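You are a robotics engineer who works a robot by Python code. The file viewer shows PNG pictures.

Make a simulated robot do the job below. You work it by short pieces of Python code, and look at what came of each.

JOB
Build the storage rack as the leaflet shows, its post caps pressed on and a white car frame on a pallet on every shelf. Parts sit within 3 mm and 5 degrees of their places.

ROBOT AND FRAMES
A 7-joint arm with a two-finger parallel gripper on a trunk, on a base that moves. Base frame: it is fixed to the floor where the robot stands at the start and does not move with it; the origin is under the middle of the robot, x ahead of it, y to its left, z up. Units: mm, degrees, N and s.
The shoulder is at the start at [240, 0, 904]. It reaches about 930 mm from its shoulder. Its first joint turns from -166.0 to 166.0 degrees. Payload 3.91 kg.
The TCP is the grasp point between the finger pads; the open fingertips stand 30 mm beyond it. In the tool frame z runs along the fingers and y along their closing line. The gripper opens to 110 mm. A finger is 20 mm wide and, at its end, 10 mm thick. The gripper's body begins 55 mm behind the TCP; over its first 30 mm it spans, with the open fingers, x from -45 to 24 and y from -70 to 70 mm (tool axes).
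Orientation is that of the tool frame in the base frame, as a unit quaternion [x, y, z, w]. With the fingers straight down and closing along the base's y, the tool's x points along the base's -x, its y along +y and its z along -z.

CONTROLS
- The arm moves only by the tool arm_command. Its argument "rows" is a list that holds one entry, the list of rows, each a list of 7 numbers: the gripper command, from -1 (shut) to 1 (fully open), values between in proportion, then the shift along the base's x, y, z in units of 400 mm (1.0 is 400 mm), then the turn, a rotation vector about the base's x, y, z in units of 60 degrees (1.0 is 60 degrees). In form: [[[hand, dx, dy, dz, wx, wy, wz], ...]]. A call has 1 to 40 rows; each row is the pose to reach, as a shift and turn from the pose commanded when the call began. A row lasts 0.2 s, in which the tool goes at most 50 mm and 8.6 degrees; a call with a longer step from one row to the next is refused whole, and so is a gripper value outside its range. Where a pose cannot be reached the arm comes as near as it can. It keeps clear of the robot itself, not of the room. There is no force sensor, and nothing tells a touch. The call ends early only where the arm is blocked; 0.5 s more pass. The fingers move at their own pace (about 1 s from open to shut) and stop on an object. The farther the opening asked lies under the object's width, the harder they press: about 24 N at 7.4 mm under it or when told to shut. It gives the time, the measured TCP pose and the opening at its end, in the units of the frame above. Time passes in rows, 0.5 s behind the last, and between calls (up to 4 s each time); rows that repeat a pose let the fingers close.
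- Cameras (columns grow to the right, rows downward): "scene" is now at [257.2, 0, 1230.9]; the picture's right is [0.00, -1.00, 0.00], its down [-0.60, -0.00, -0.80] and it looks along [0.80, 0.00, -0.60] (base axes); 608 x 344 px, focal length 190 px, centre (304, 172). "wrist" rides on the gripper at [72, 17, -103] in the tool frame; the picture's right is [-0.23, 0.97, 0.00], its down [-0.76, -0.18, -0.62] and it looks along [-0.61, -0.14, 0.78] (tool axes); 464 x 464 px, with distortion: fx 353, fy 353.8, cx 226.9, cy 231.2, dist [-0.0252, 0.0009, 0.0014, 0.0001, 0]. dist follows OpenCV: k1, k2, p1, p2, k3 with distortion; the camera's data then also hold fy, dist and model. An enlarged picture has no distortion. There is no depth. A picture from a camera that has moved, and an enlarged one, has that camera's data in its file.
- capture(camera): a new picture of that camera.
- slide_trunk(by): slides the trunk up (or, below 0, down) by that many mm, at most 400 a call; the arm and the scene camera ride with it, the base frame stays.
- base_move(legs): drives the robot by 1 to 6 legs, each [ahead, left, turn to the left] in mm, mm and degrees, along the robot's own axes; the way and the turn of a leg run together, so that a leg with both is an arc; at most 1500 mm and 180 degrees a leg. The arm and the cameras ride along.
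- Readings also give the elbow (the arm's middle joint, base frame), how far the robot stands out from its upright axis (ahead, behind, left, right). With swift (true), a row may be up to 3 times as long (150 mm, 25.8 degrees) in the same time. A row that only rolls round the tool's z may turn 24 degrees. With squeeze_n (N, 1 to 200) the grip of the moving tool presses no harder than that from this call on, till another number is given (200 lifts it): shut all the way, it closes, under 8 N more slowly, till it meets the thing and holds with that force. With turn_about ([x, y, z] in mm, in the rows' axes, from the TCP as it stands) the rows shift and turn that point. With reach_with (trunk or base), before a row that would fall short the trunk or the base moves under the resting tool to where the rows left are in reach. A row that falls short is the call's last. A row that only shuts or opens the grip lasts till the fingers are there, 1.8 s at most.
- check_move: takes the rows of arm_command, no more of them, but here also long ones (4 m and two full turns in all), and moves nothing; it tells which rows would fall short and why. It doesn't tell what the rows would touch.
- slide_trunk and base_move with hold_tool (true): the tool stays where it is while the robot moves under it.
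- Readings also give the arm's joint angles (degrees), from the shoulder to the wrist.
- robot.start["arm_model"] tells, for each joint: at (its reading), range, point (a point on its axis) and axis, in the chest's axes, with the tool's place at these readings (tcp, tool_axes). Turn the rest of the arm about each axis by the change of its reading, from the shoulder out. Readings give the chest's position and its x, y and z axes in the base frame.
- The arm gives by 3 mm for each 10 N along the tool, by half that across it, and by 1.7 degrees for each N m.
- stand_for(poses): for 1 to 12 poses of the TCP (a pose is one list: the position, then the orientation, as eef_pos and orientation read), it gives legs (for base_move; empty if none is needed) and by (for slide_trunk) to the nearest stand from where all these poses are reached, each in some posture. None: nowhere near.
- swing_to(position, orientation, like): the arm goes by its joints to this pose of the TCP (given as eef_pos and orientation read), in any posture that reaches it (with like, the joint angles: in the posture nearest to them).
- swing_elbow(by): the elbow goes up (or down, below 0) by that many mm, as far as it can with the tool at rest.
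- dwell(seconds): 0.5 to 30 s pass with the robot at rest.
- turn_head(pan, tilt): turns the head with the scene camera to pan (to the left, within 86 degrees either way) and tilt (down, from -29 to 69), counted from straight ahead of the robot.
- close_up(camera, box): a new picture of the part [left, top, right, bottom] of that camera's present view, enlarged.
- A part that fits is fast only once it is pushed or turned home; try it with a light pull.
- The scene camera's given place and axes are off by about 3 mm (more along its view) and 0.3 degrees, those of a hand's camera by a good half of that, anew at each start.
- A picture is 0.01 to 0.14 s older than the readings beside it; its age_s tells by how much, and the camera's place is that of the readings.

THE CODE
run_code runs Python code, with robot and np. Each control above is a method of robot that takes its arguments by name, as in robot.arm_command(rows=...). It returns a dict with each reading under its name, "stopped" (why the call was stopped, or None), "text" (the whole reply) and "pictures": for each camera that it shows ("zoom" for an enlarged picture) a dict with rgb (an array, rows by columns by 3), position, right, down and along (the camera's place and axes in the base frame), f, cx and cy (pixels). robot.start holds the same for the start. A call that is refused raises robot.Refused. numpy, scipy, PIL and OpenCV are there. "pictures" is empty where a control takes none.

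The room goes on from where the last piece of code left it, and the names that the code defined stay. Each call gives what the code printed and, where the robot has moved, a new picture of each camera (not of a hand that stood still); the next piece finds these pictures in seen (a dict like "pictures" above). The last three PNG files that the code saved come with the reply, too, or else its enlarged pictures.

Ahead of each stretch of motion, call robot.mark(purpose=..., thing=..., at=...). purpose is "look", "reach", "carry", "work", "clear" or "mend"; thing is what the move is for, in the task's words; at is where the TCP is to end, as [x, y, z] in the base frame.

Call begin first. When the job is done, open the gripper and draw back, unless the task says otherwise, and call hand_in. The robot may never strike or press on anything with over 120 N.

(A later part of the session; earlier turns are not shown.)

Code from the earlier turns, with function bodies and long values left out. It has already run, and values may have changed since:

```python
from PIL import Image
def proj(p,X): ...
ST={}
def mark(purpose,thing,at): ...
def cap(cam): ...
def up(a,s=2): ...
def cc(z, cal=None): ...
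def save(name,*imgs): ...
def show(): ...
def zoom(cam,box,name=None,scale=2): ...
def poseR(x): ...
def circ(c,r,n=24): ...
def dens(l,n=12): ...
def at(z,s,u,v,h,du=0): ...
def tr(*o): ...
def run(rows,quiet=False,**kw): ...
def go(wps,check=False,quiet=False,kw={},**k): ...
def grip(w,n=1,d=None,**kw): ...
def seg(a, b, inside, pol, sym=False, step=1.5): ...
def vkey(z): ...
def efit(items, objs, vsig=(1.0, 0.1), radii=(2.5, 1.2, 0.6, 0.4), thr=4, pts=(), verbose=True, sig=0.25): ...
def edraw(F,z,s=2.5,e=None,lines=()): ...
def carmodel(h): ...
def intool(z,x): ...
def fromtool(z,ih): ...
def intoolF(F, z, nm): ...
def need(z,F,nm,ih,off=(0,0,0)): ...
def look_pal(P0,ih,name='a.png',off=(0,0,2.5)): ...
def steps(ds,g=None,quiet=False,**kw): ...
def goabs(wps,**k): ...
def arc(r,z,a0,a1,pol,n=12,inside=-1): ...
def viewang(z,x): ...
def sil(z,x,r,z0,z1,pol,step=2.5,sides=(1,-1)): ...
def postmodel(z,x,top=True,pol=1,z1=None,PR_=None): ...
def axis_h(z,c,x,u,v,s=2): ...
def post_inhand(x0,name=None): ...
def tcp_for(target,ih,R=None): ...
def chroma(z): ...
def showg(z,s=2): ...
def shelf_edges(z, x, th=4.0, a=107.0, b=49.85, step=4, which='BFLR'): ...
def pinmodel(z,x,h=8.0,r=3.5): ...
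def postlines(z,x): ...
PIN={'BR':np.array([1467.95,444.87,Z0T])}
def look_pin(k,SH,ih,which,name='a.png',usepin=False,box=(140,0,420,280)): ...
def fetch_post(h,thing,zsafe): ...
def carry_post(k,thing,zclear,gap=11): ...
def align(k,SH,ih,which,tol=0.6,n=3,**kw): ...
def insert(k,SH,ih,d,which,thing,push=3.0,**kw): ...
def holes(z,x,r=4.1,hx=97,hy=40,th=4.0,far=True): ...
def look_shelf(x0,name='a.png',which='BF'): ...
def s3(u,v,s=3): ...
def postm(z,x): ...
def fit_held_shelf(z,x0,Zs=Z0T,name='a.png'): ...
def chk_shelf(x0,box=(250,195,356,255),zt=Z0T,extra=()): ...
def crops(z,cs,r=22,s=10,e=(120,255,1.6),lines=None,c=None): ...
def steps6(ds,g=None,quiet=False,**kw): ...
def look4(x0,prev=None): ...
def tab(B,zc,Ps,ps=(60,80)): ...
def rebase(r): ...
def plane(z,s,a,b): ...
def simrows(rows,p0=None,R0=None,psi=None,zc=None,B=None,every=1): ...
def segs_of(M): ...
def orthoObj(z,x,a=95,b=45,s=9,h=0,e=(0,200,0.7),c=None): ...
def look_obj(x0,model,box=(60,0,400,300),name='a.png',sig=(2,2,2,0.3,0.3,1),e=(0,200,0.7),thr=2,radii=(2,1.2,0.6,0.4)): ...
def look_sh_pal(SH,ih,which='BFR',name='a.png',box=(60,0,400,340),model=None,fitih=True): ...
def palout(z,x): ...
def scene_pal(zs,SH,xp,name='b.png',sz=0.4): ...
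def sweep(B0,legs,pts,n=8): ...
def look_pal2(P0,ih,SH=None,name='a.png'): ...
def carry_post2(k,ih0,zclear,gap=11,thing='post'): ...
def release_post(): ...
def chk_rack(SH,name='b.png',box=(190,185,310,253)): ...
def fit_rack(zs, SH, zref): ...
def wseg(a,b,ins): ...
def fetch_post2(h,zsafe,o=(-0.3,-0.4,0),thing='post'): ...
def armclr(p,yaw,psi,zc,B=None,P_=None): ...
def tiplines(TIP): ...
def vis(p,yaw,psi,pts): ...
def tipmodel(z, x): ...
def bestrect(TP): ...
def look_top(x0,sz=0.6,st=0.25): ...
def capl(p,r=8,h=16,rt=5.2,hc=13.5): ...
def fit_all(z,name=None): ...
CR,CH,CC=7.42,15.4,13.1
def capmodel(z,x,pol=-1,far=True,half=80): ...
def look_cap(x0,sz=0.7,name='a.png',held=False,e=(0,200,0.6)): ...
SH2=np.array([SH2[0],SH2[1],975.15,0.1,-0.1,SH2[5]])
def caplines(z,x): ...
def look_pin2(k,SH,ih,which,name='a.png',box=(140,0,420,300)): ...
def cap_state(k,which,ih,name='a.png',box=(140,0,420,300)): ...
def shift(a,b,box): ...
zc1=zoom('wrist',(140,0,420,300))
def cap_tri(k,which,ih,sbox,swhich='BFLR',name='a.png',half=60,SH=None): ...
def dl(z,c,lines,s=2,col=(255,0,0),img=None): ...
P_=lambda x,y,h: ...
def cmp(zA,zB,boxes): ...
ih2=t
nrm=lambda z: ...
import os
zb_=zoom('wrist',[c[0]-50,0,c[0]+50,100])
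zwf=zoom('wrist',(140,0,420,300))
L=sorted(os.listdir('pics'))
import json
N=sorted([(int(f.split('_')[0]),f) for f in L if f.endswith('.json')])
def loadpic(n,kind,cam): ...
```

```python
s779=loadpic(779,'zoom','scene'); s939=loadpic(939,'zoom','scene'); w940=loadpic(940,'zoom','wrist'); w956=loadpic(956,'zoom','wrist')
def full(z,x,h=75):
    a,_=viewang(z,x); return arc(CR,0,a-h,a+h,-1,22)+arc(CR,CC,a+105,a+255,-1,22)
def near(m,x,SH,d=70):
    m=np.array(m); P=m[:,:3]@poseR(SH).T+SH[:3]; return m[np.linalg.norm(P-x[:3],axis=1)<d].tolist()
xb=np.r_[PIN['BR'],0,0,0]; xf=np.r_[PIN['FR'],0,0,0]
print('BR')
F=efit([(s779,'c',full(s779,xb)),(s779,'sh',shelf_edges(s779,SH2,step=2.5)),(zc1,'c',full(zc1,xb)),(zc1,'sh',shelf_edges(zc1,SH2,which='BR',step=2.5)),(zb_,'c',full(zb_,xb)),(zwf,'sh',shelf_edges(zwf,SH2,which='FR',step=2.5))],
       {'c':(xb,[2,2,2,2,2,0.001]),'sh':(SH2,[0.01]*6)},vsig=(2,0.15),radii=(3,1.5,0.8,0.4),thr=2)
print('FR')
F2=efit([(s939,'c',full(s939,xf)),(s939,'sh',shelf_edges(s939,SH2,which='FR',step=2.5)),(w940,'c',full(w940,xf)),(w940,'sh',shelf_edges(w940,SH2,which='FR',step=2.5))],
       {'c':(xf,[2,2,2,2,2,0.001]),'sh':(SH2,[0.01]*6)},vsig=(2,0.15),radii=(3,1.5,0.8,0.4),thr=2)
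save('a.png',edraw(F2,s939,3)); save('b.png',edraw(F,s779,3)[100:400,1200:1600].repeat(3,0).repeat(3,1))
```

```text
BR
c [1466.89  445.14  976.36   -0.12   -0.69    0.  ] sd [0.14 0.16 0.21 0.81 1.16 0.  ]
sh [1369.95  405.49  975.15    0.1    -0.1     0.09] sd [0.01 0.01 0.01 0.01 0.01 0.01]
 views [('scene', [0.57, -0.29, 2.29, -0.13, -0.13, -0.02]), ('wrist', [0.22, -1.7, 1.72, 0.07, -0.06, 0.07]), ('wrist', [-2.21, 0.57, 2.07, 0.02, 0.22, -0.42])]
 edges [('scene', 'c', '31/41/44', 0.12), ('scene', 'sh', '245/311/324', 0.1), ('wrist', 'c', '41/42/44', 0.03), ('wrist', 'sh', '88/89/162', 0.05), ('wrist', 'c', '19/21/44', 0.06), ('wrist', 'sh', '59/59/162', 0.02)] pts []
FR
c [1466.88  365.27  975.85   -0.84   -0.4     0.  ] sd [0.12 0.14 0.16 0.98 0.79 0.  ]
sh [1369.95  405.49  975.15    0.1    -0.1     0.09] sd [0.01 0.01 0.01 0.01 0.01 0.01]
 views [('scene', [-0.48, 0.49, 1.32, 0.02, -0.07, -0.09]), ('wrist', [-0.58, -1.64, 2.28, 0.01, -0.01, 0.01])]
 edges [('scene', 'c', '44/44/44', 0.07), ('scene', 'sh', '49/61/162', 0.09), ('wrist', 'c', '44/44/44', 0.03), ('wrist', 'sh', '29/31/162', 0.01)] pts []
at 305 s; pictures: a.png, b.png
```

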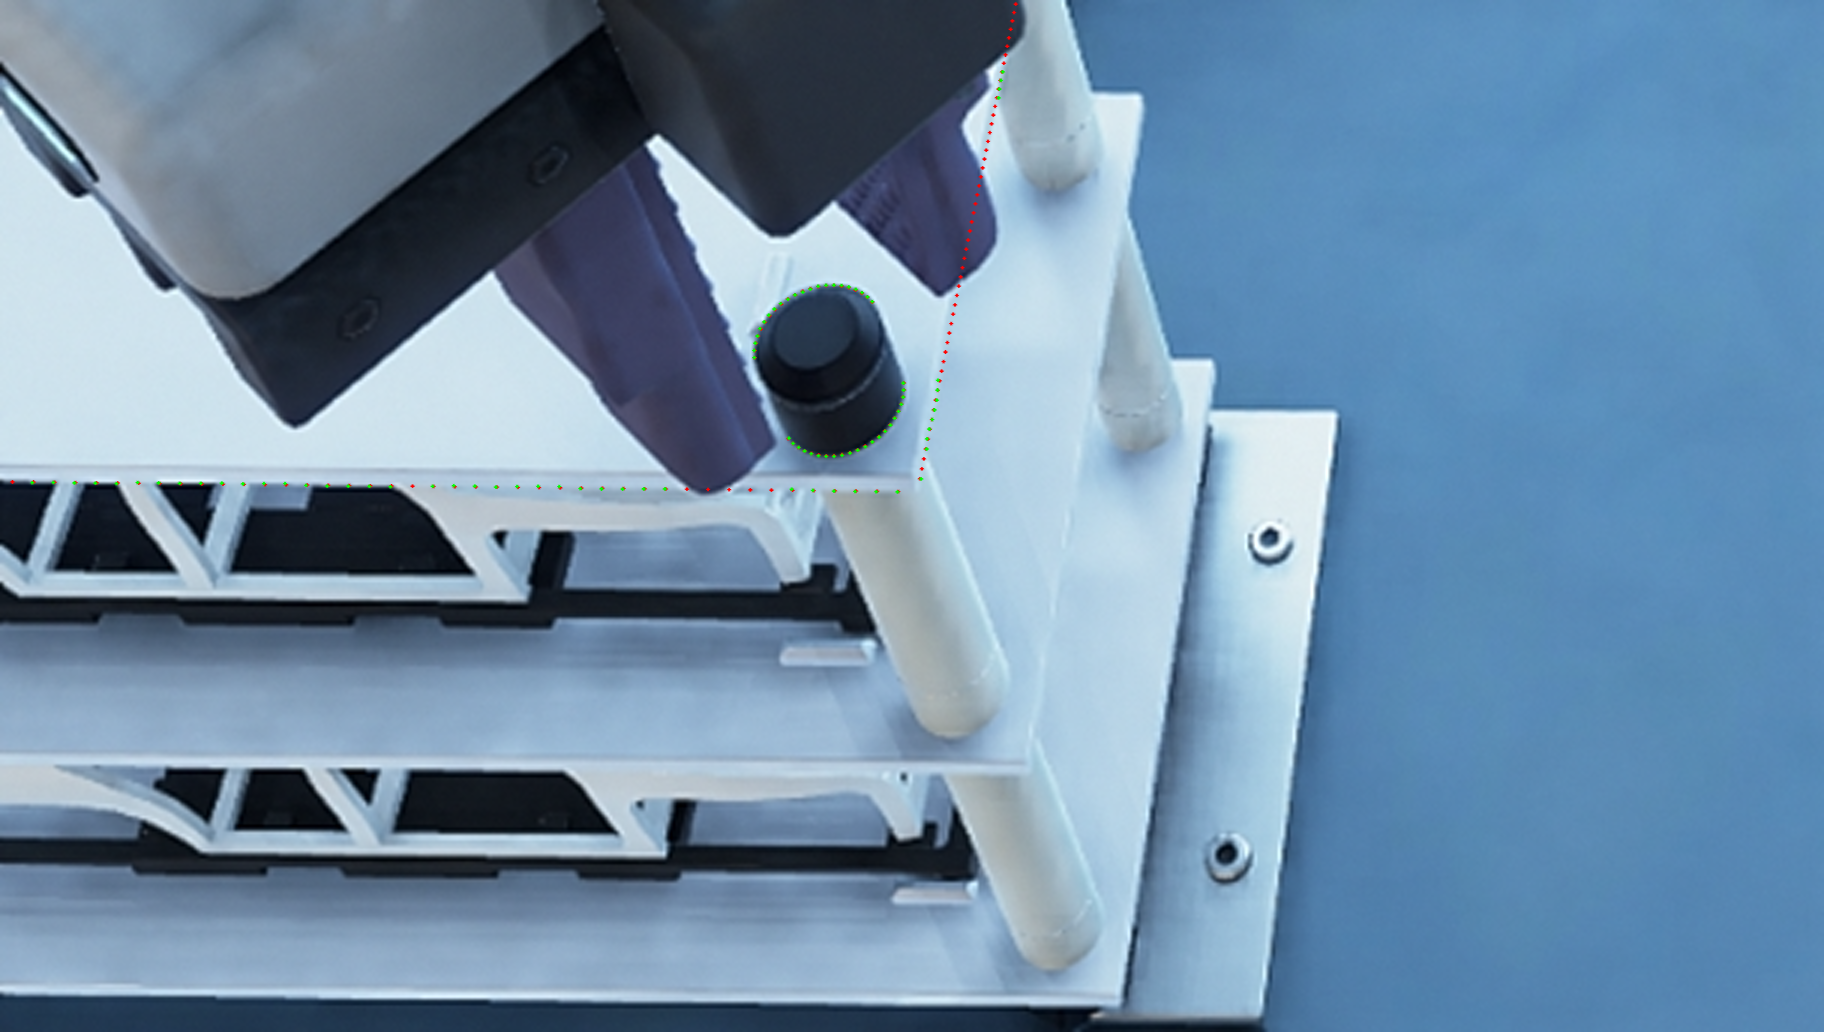

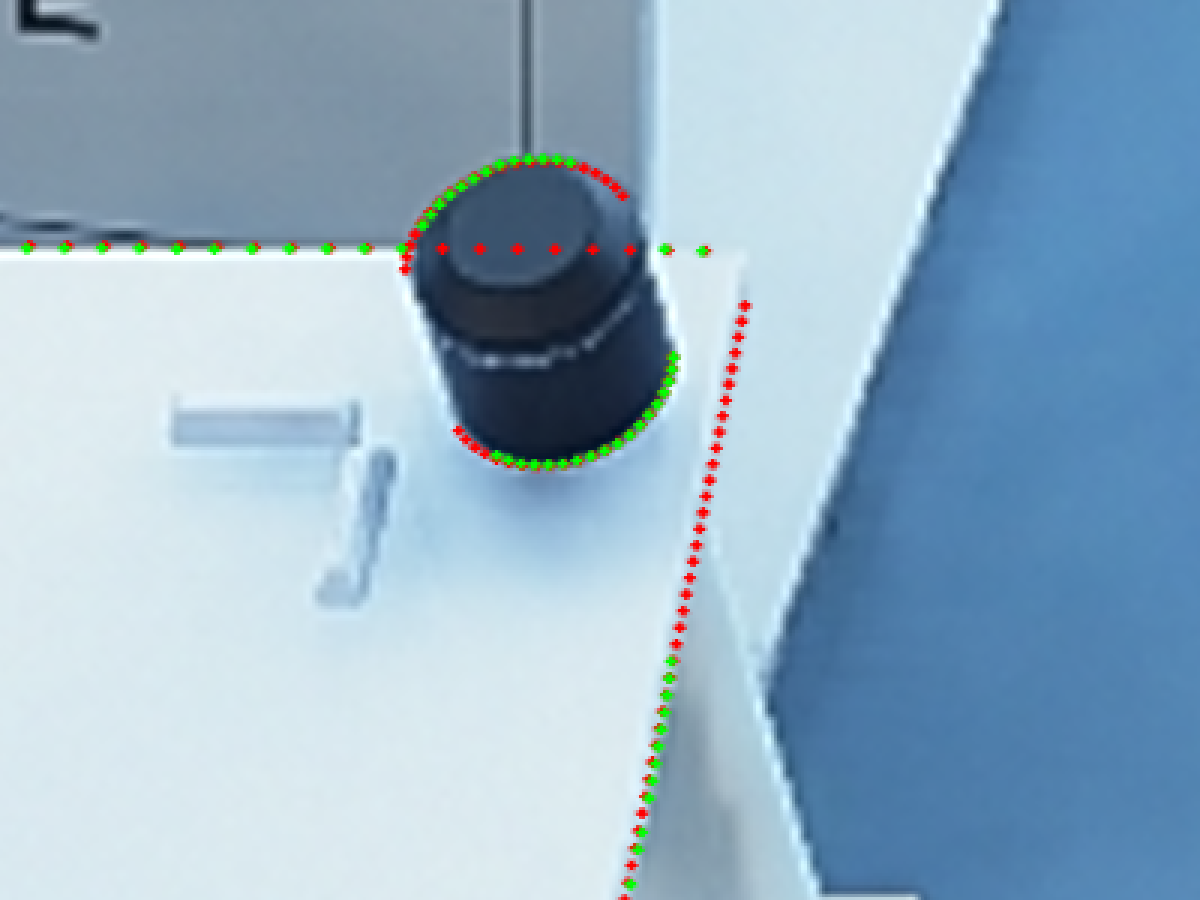

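```python
mark('mend','post cap',(1467,366,1012))
r=steps([(0,0,8),(-0.3,0,20),(-0.5,0,24),(-0.6,0,18),(-0.6,0.2,11)])
d3,F=cap_tri('FR','FR',ih2,[172,192,280,262],swhich='FL',name='b.png')
zc_,zw,zs,z2=[it[0] for it in F['_items']]
cw=proj(cc(cap('wrist')),PIN['FR']+[0,0,4])[0]; zp=zoom('wrist',[cw[0]-25,cw[1]-25,cw[0]+25,cw[1]+25])
save('a.png',dl(zp,F['_cam'](zp),[circ(PIN['FR'],3.5)],col=(255,0,0)))
```

```text
t 306.2 p [1466.64  368.23 1025.34] eef [1465.15  366.87 1025.7 ] yaw -39.93 zaxis deg [ 0.06 -0.03] w 14.1 | q [-103.  107.   75.  142.   68.   86.  -89.] elb [1267.   70. 1244.] chest z 1130.3 stopped None
   meas-cmd [-1.11  0.34 -0.22] eef-cmd [-2.6  -1.02  0.14] rot [-0.06 -0.12  0.32]
tri need [ -0.71  -1.61 -12.77] ['36/37', '62/64', '146/151', '24/25']
at 306 s; pictures: scene, wrist, b.png, a.png
```

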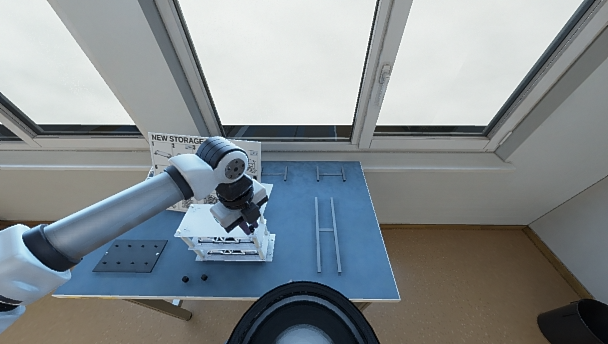

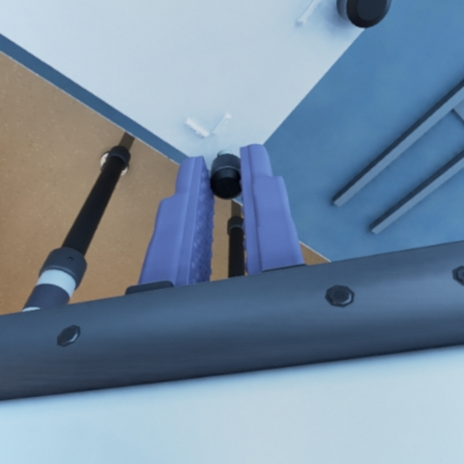

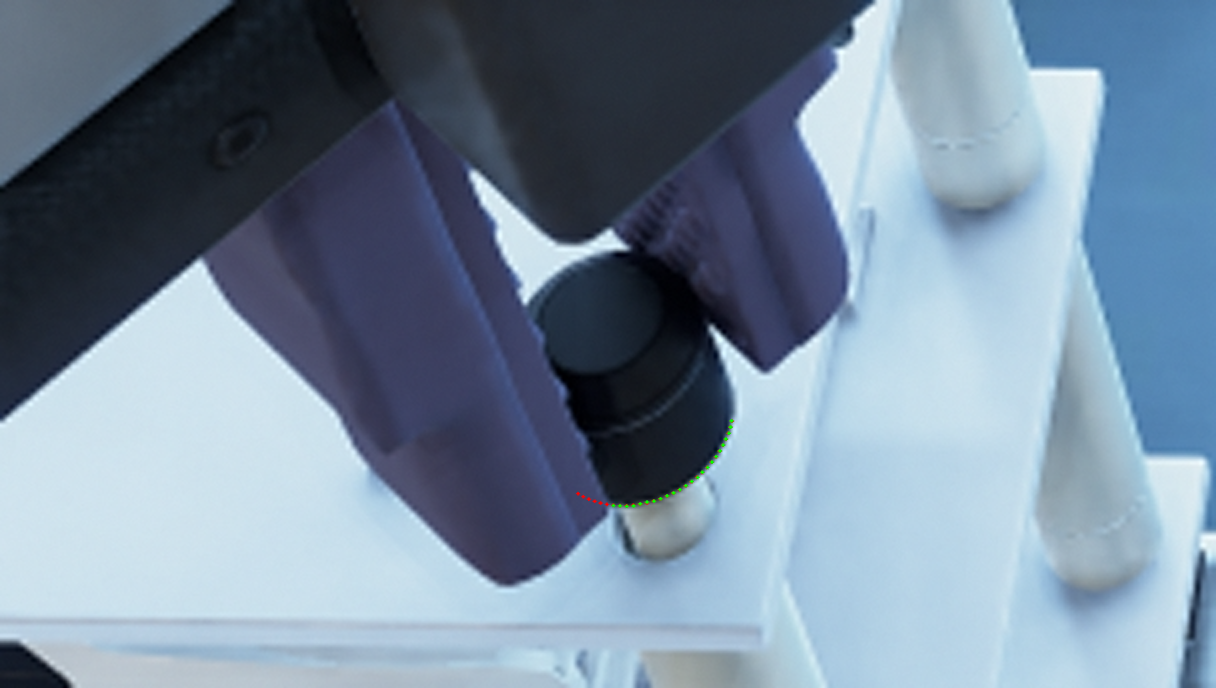

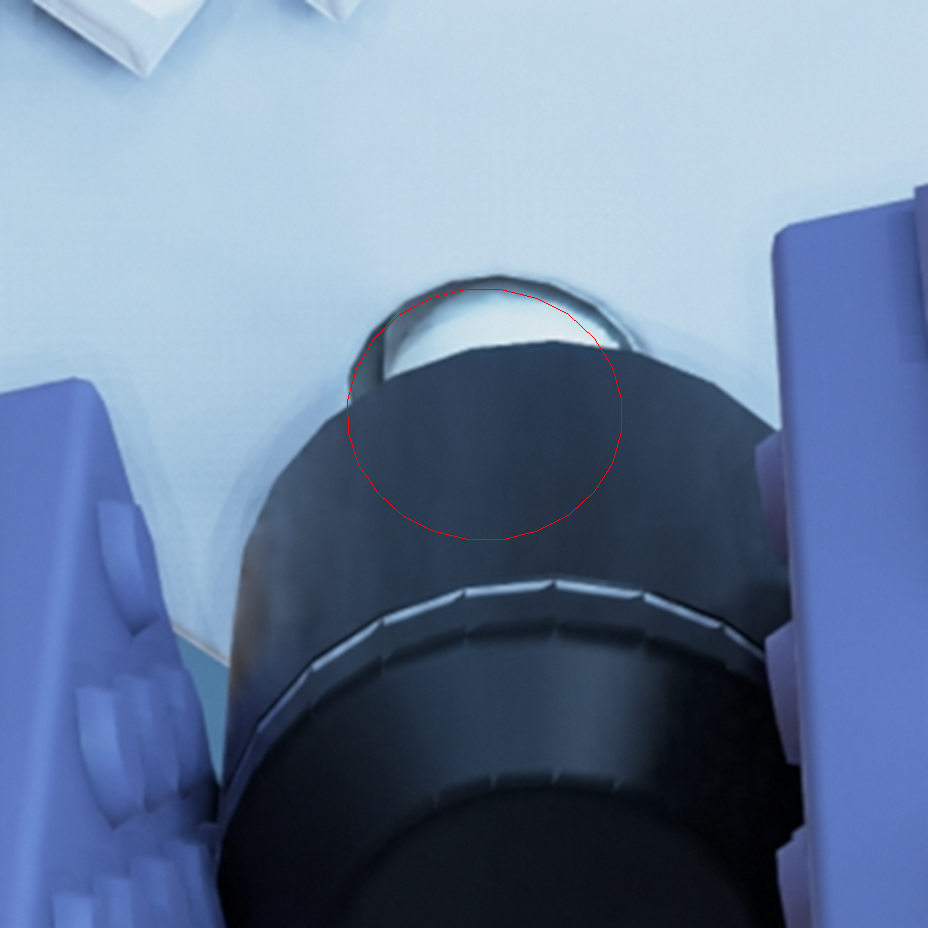

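```python
mark('work','post cap',(1466.5,366,1012))
rows=[(-0.3,-1.1,-0.5),(-0.3,-1.1,-1.5)]+[(-0.3,-1.0,-z) for z in np.arange(2.5,12.1,1.05)]
r=steps(rows); print(rows[-1])
d3,F=cap_tri('FR','FR',ih2,[172,192,280,262],swhich='FL',name=None)
d=cap_state('FR','FR',ih2)
```

```text
t 308.9 p [1468.22  366.19 1013.98] eef [1467.72  367.66 1013.5 ] yaw -39.95 zaxis deg [ 0.03 -0.1 ] w 14.1 | q [-103.  106.   77.  142.   70.   85.  -90.] elb [1264.   68. 1240.] chest z 1130.3 stopped None
   meas-cmd [ 0.77 -0.7   0.37] eef-cmd [ 0.27  0.77 -0.11] rot [-0.12 -0.08  0.3 ]
(-0.3, -1.0, np.float64(-11.95))
tri need [-1.32 -0.55 -0.48] ['37/38', '58/61', '140/147', '25/25']
cap [1468.87  365.98  980.21] inl 37 38 bottom in tool [-0.58  0.29 33.77]
inliers ['61/61'] need [-0.13 -2.09 -3.59]
load [ 0.77 -0.7   0.37] [ 0.27  0.77 -0.11] w 14.1
at 309 s; pictures: scene, wrist, a.png
```

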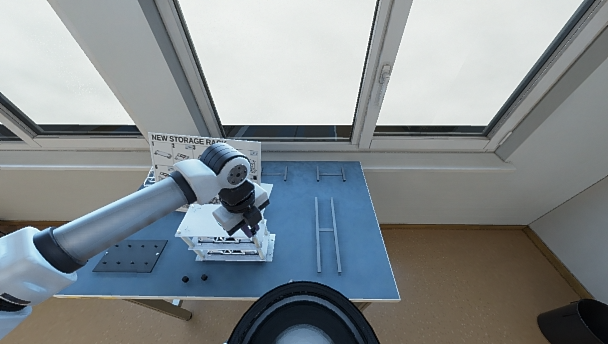

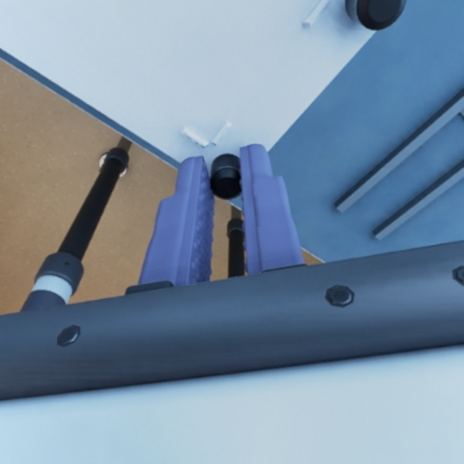

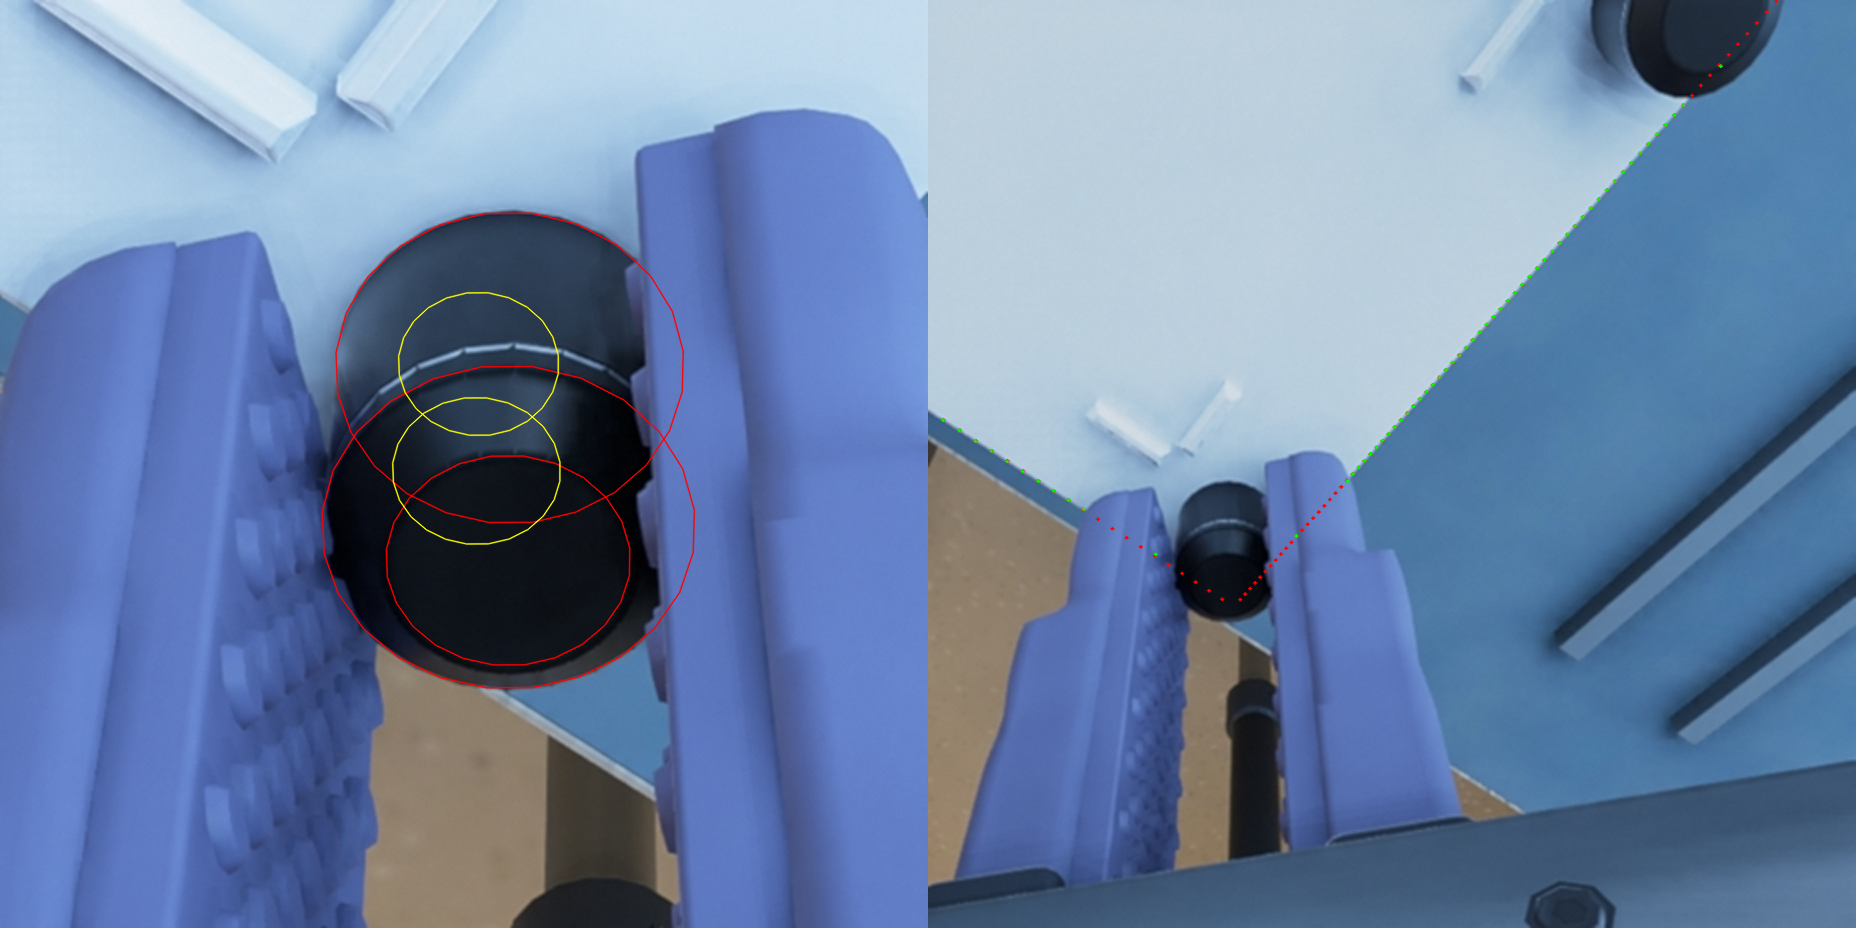

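```python
r=steps([(-0.9,-0.35,0.2)])
d3,F=cap_tri('FR','FR',ih2,[172,192,280,262],swhich='FL',name=None)
```

```text
t 309.4 p [1467.13  366.82 1013.28] eef [1466.7   366.66 1015.2 ] yaw -39.94 zaxis deg [ 0.07 -0.06] w 14.1 | q [-103.  106.   77.  142.   70.   85.  -89.] elb [1264.   69. 1238.] chest z 1130.3 stopped None
   meas-cmd [ 0.58  0.28 -0.53] eef-cmd [0.15 0.12 1.39] rot [-0.09 -0.12  0.31]
tri need [-0.93 -0.7  -0.57] ['37/38', '58/59', '142/146', '25/25']
at 309 s; pictures: scene, wrist, 1072_zoom.png, 1073_zoom.png, 1075_zoom.png
```

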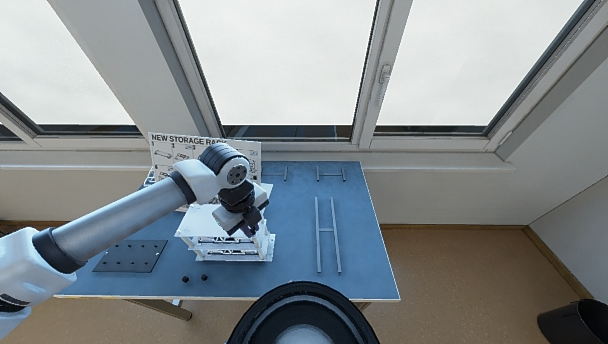

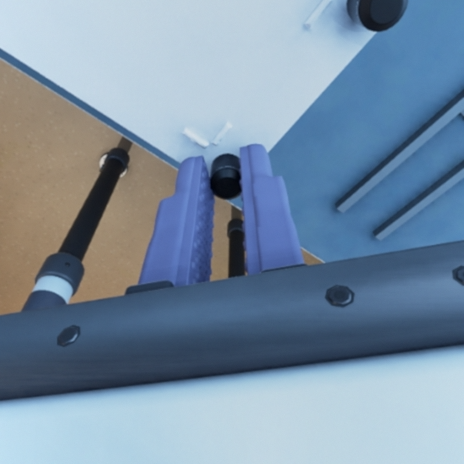

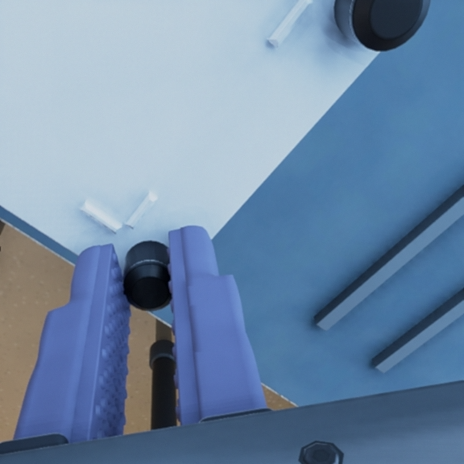

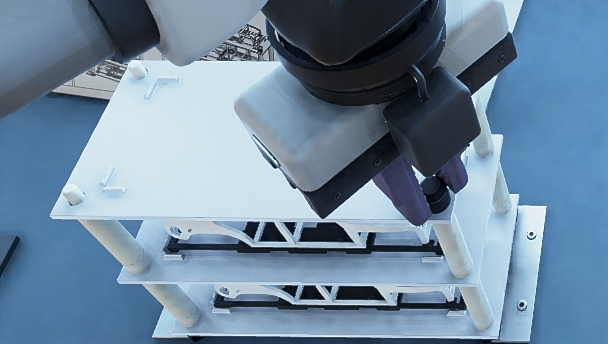

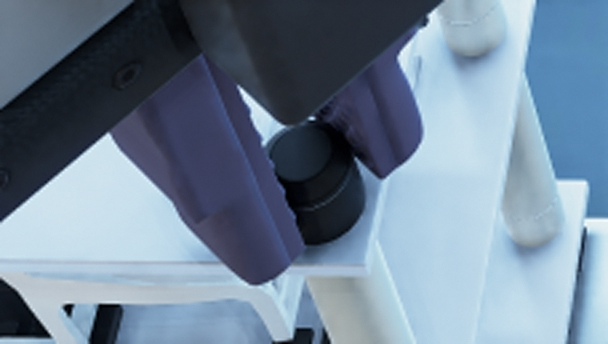

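```python
zA0=zoom('wrist',[180,130,270,220])
r=steps([(-0.3,-0.5,0),(-0.3,-0.5,-1.5),(-0.3,-0.5,-3.5),(-0.3,-0.5,-5.5),(-0.3,-0.5,-7),(-0.3,-0.5,-8),(-0.3,-0.5,-8)])
zA1=zoom('wrist',[180,130,270,220]); save('b.png',up(zA0['rgb'],2),up(zA1['rgb'],2))
d3,F=cap_tri('FR','FR',ih2,[172,192,280,262],swhich='FL',name=None)
d=cap_state('FR','FR',ih2)
zA=zoom('wrist',(140,0,420,300)); zsA=zoom('scene',[228,215,284,262])
```

```text
t 310.9 p [1465.32  367.2  1012.49] eef [1465.74  365.   1014.  ] yaw -39.83 zaxis deg [0.1  0.14] w 14.1 | q [-103.  106.   77.  142.   70.   85.  -89.] elb [1262.   67. 1238.] chest z 1130.8 stopped None
   meas-cmd [-0.93  1.16  6.69] eef-cmd [-0.51 -1.04  8.19] rot [ 0.11 -0.15  0.42]
tri need [-0.44 -0.6  -0.38] ['37/37', '57/57', '146/150', '25/25']
cap [1466.04  367.09  978.72] inl 37 38 bottom in tool [-0.63  0.28 33.77]
inliers ['59/60'] need [ 0.75 -2.17 -3.4 ]
load [-0.93  1.16  6.69] [-0.51 -1.04  8.19] w 14.1
at 311 s; pictures: scene, wrist, b.png, a.png
```

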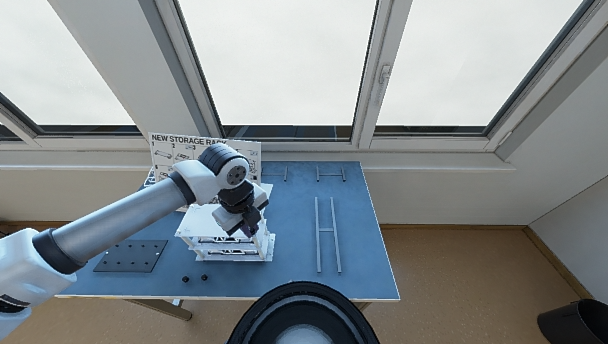

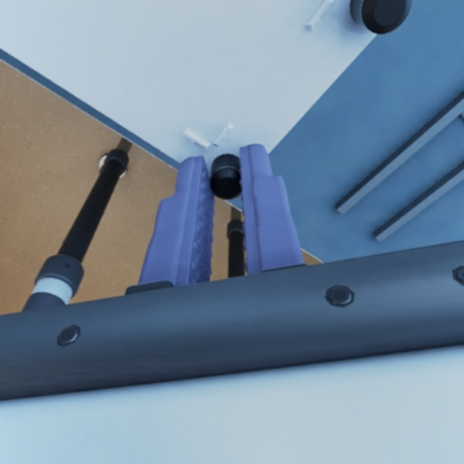

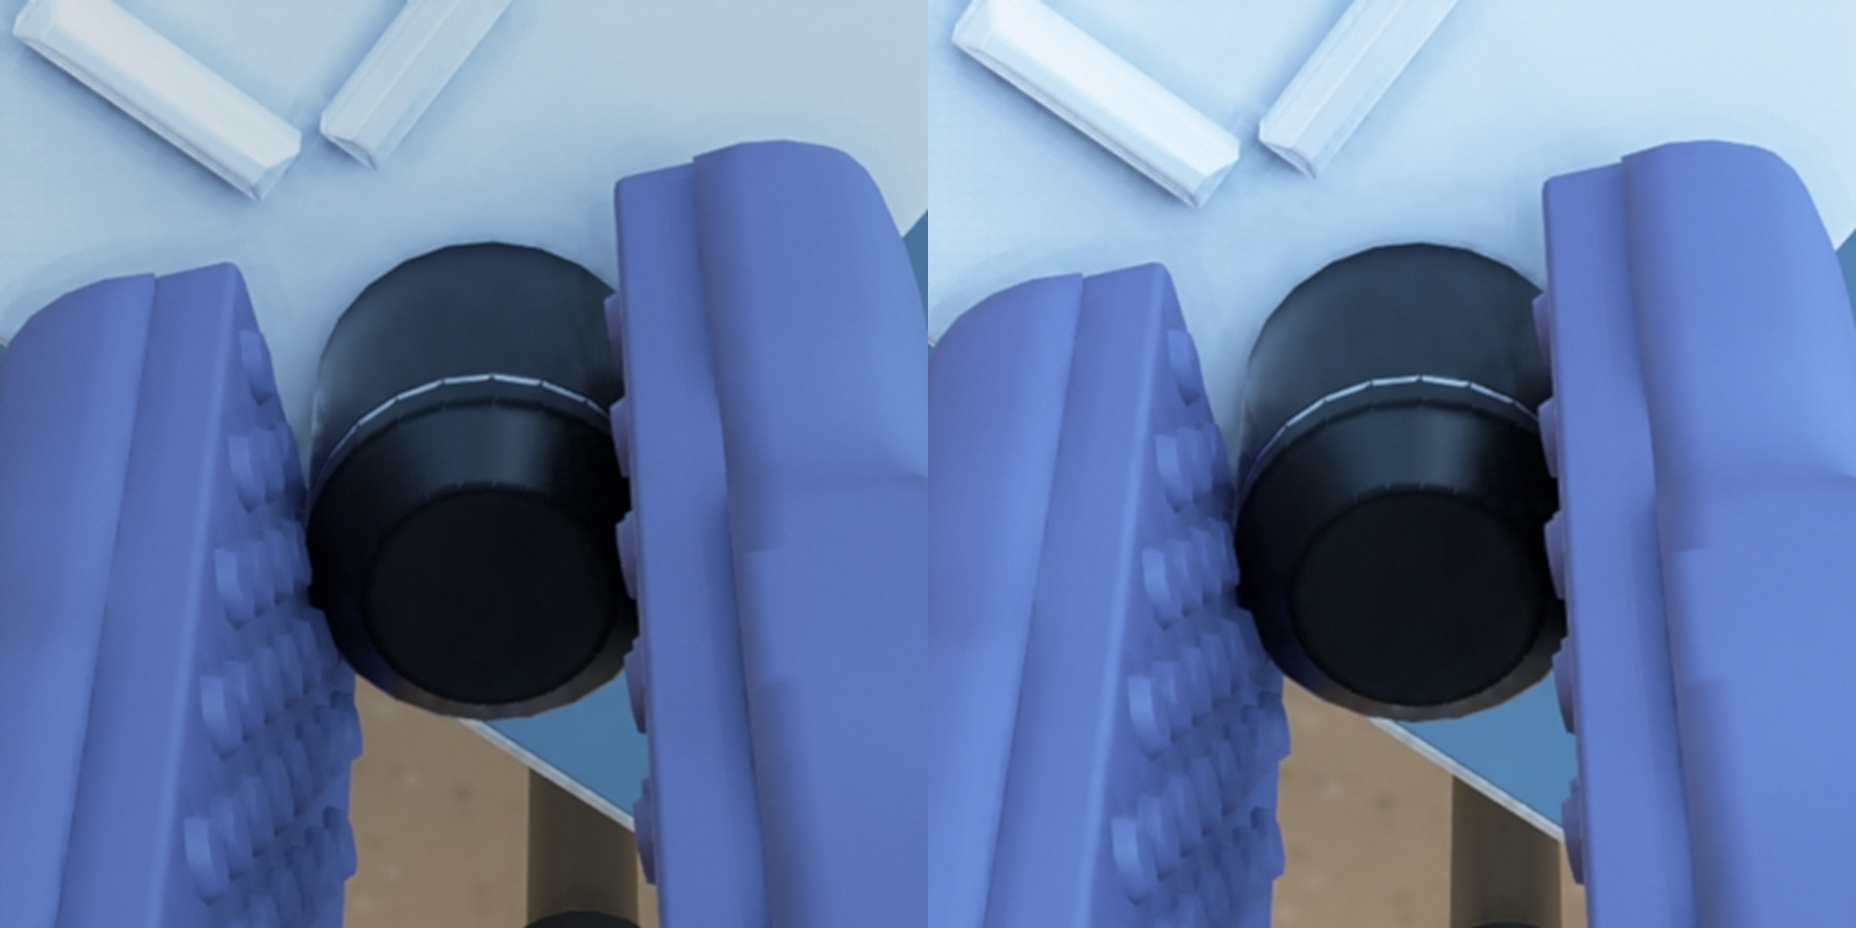

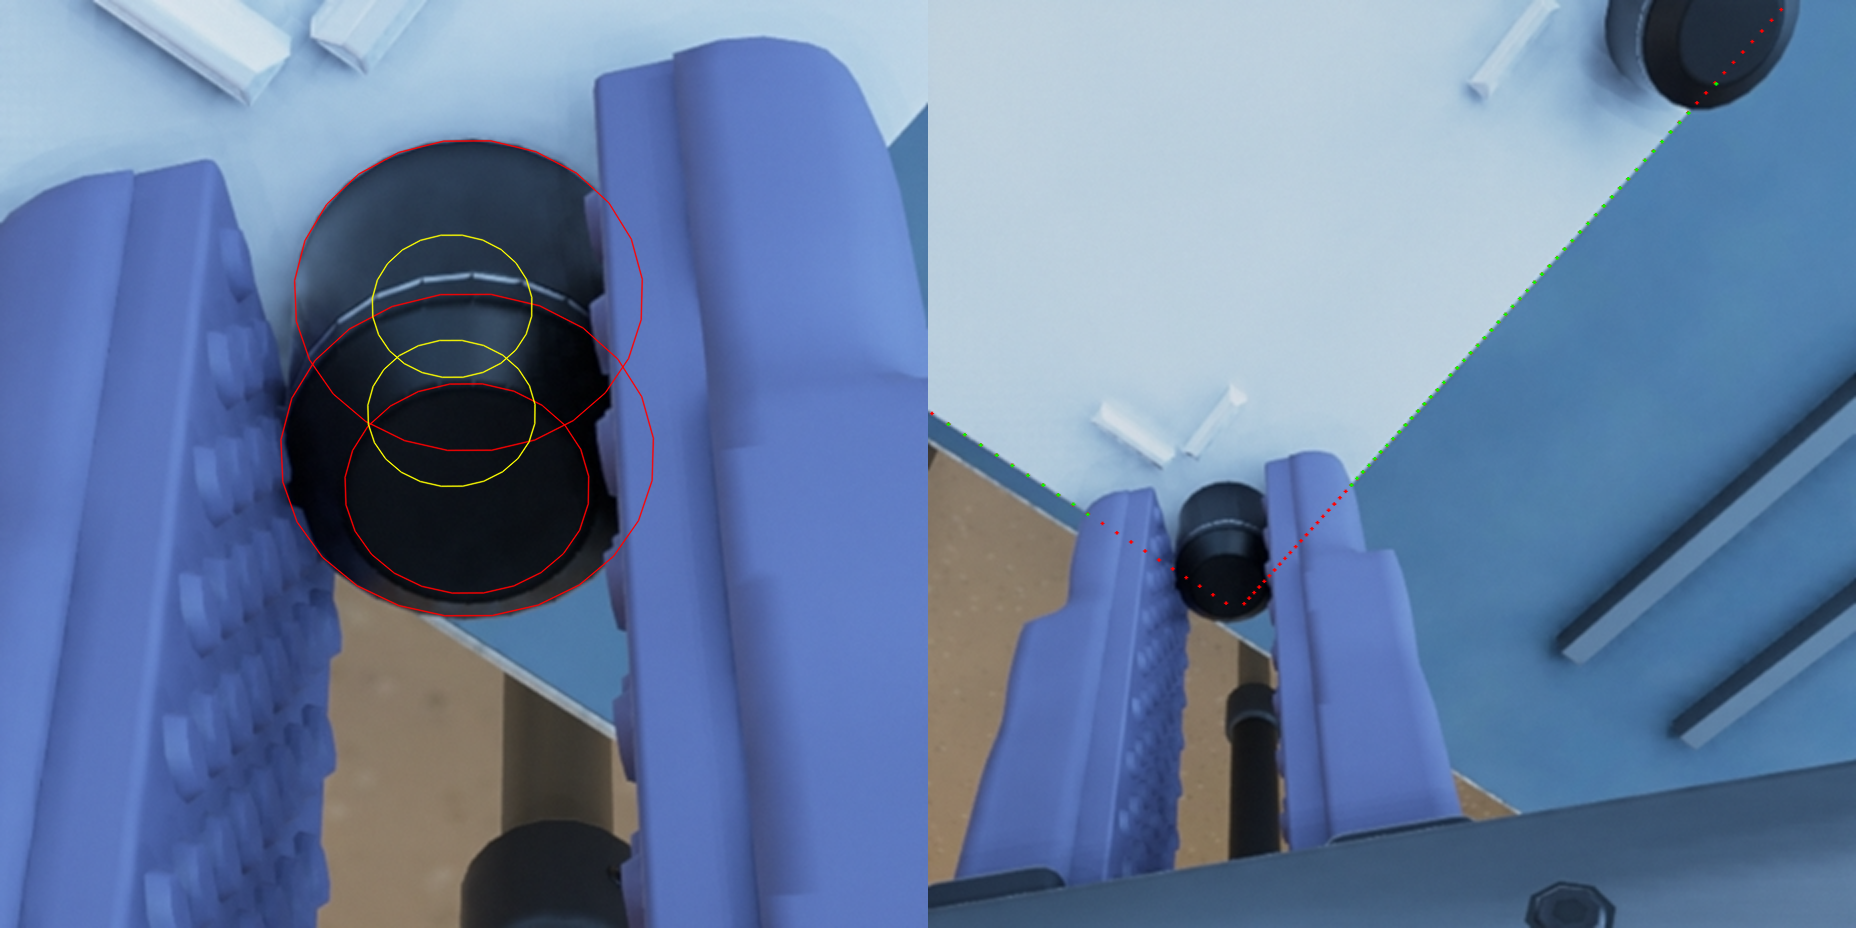

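```python
r=steps([(0,0,4),(0,0,7.2)],quiet=True)
grip(22)
r=steps([(0,0,7),(0,0,14)],quiet=True)
zq0=zoom('wrist',[160,110,290,240]); zsq0=zoom('scene',[228,215,284,262])
grip(0)
r=steps([(0,0,-3),(0,0,-9),(0,0,-15),(0,0,-20),(0,0,-23),(0,0,-23),(0,0,-23)])
zq1=zoom('wrist',[160,110,290,240]); save('a.png',up(zq0['rgb'],2),up(zq1['rgb'],2))
zsq1=zoom('scene',[228,215,284,262]); save('b.png',up(zsq1['rgb'],2))
```

```text
grip 22 -> 22.0 None [1466.61  365.17 1013.38]
grip 0 -> 0.1 None [1464.55  365.46 1027.68]
t 315.7 p [1465.46  365.68 1022.35] eef [1465.04  364.79 1025.5 ] yaw -39.79 zaxis deg [-0.02  0.28] w 0.1 | q [-104.  107.   76.  142.   69.   85.  -89.] elb [1266.   67. 1242.] chest z 1130.7 stopped None
   meas-cmd [-0.79 -0.36 18.35] eef-cmd [-1.21 -1.25 21.49] rot [ 0.25 -0.03  0.46]
at 316 s; pictures: scene, wrist, a.png, b.png
```

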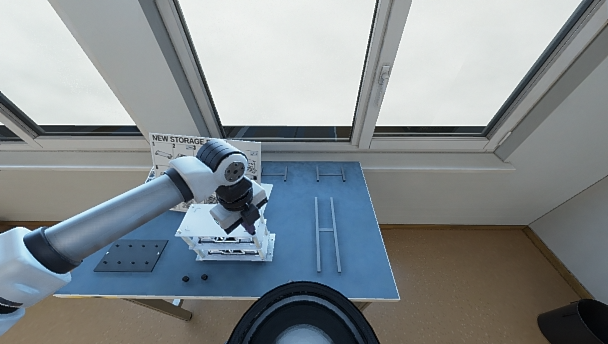

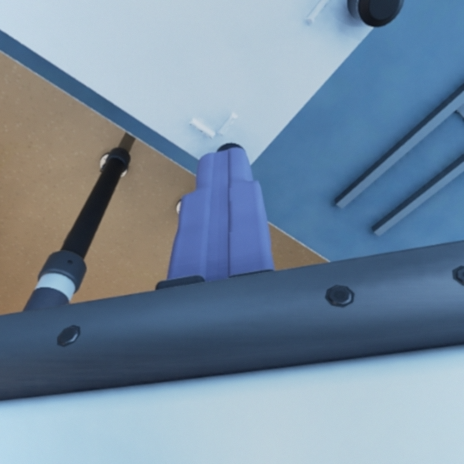

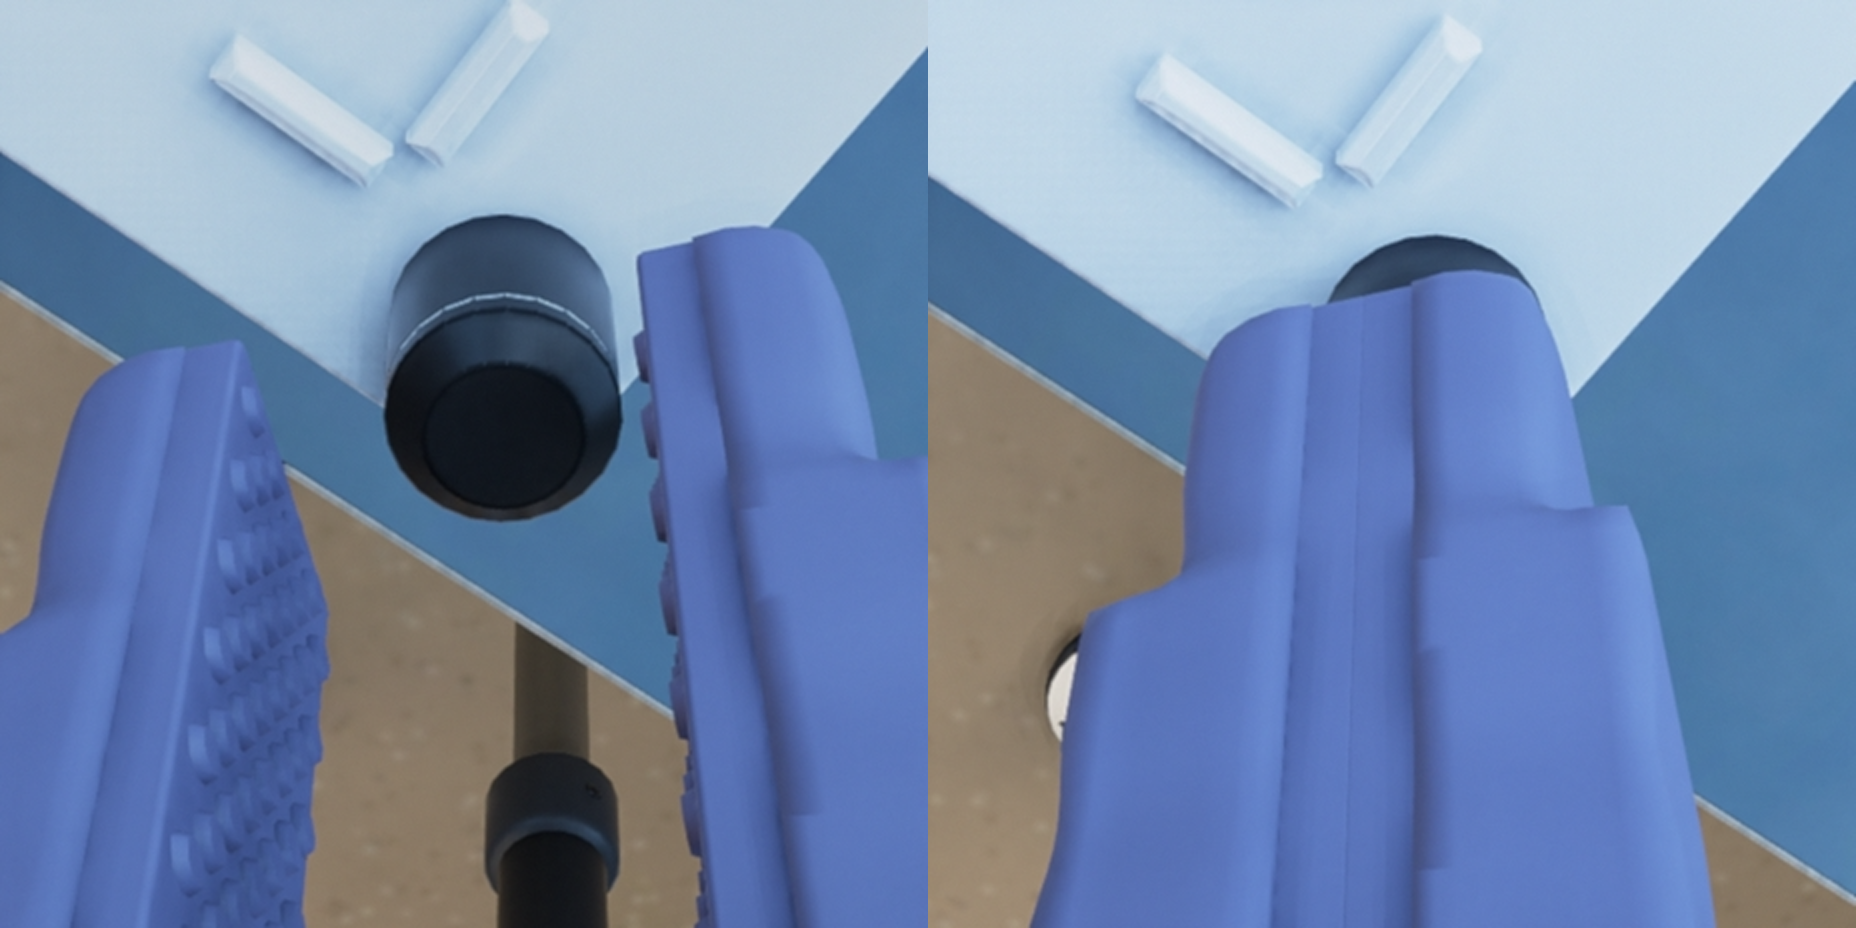

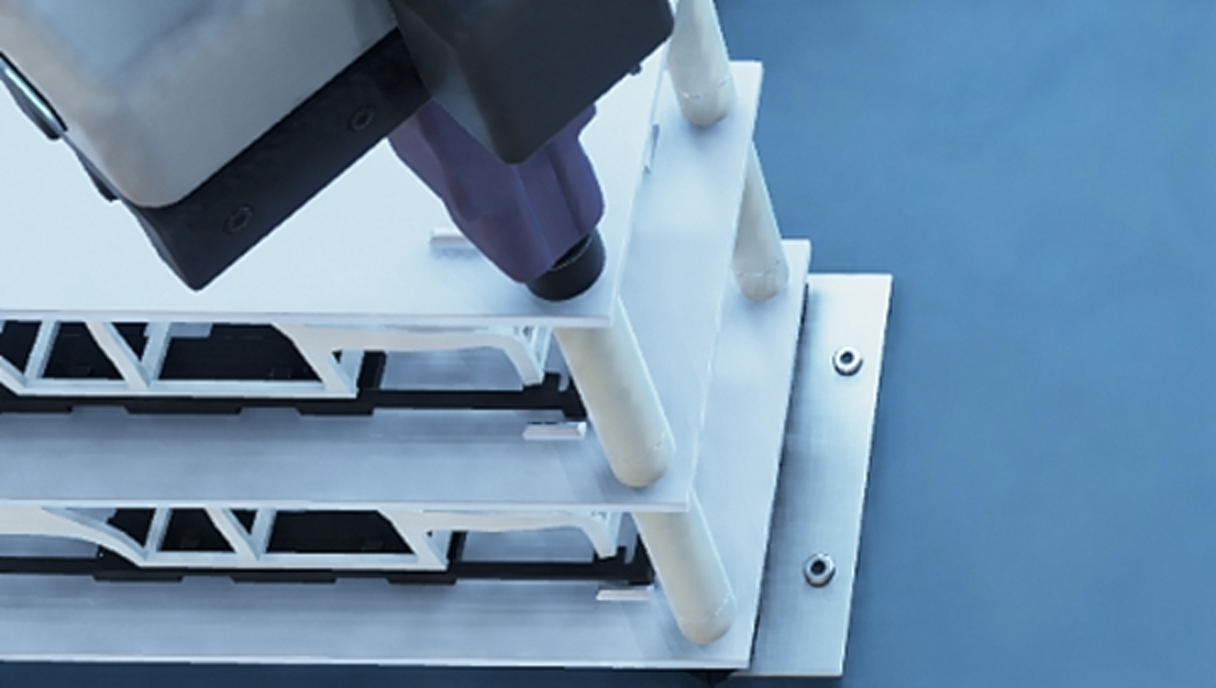

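```python
r=steps([(0,0,8),(0,0,16),(0,0,22)],quiet=True)
grip(24)
r=steps([(0.3,0.3,-6),(0.5,0.6,-12)])
x,t=look_cap(fromtool(cap('wrist'),(np.array([0,0,33.8]),ih2[1]))*[1,1,1,0,0,0],held=True)
dd=ST['R']@(t[0]-np.array([0,0.2,t[0][2]])); print(dd)
```

```text
grip 24 -> 23.9 None [1464.28  364.85 1026.78]
t 318.2 p [1463.86  365.7  1013.04] eef [1464.32  365.75 1013.4 ] yaw -39.85 zaxis deg [-0.03 -0.39] w 23.9 | q [-103.  107.   77.  142.   70.   85.  -89.] elb [1267.   68. 1243.] chest z 1130.9 stopped None
   meas-cmd [-2.89 -0.94 -0.96] eef-cmd [-2.43 -0.88 -0.61] rot [-0.42 -0.02  0.4 ]
cap [1466.12  365.75  979.46] inl 38 38 bottom in tool [-1.57  1.67 33.58]
[ 2.15  0.12 -0.  ]
at 318 s; pictures: scene, wrist, a.png
```

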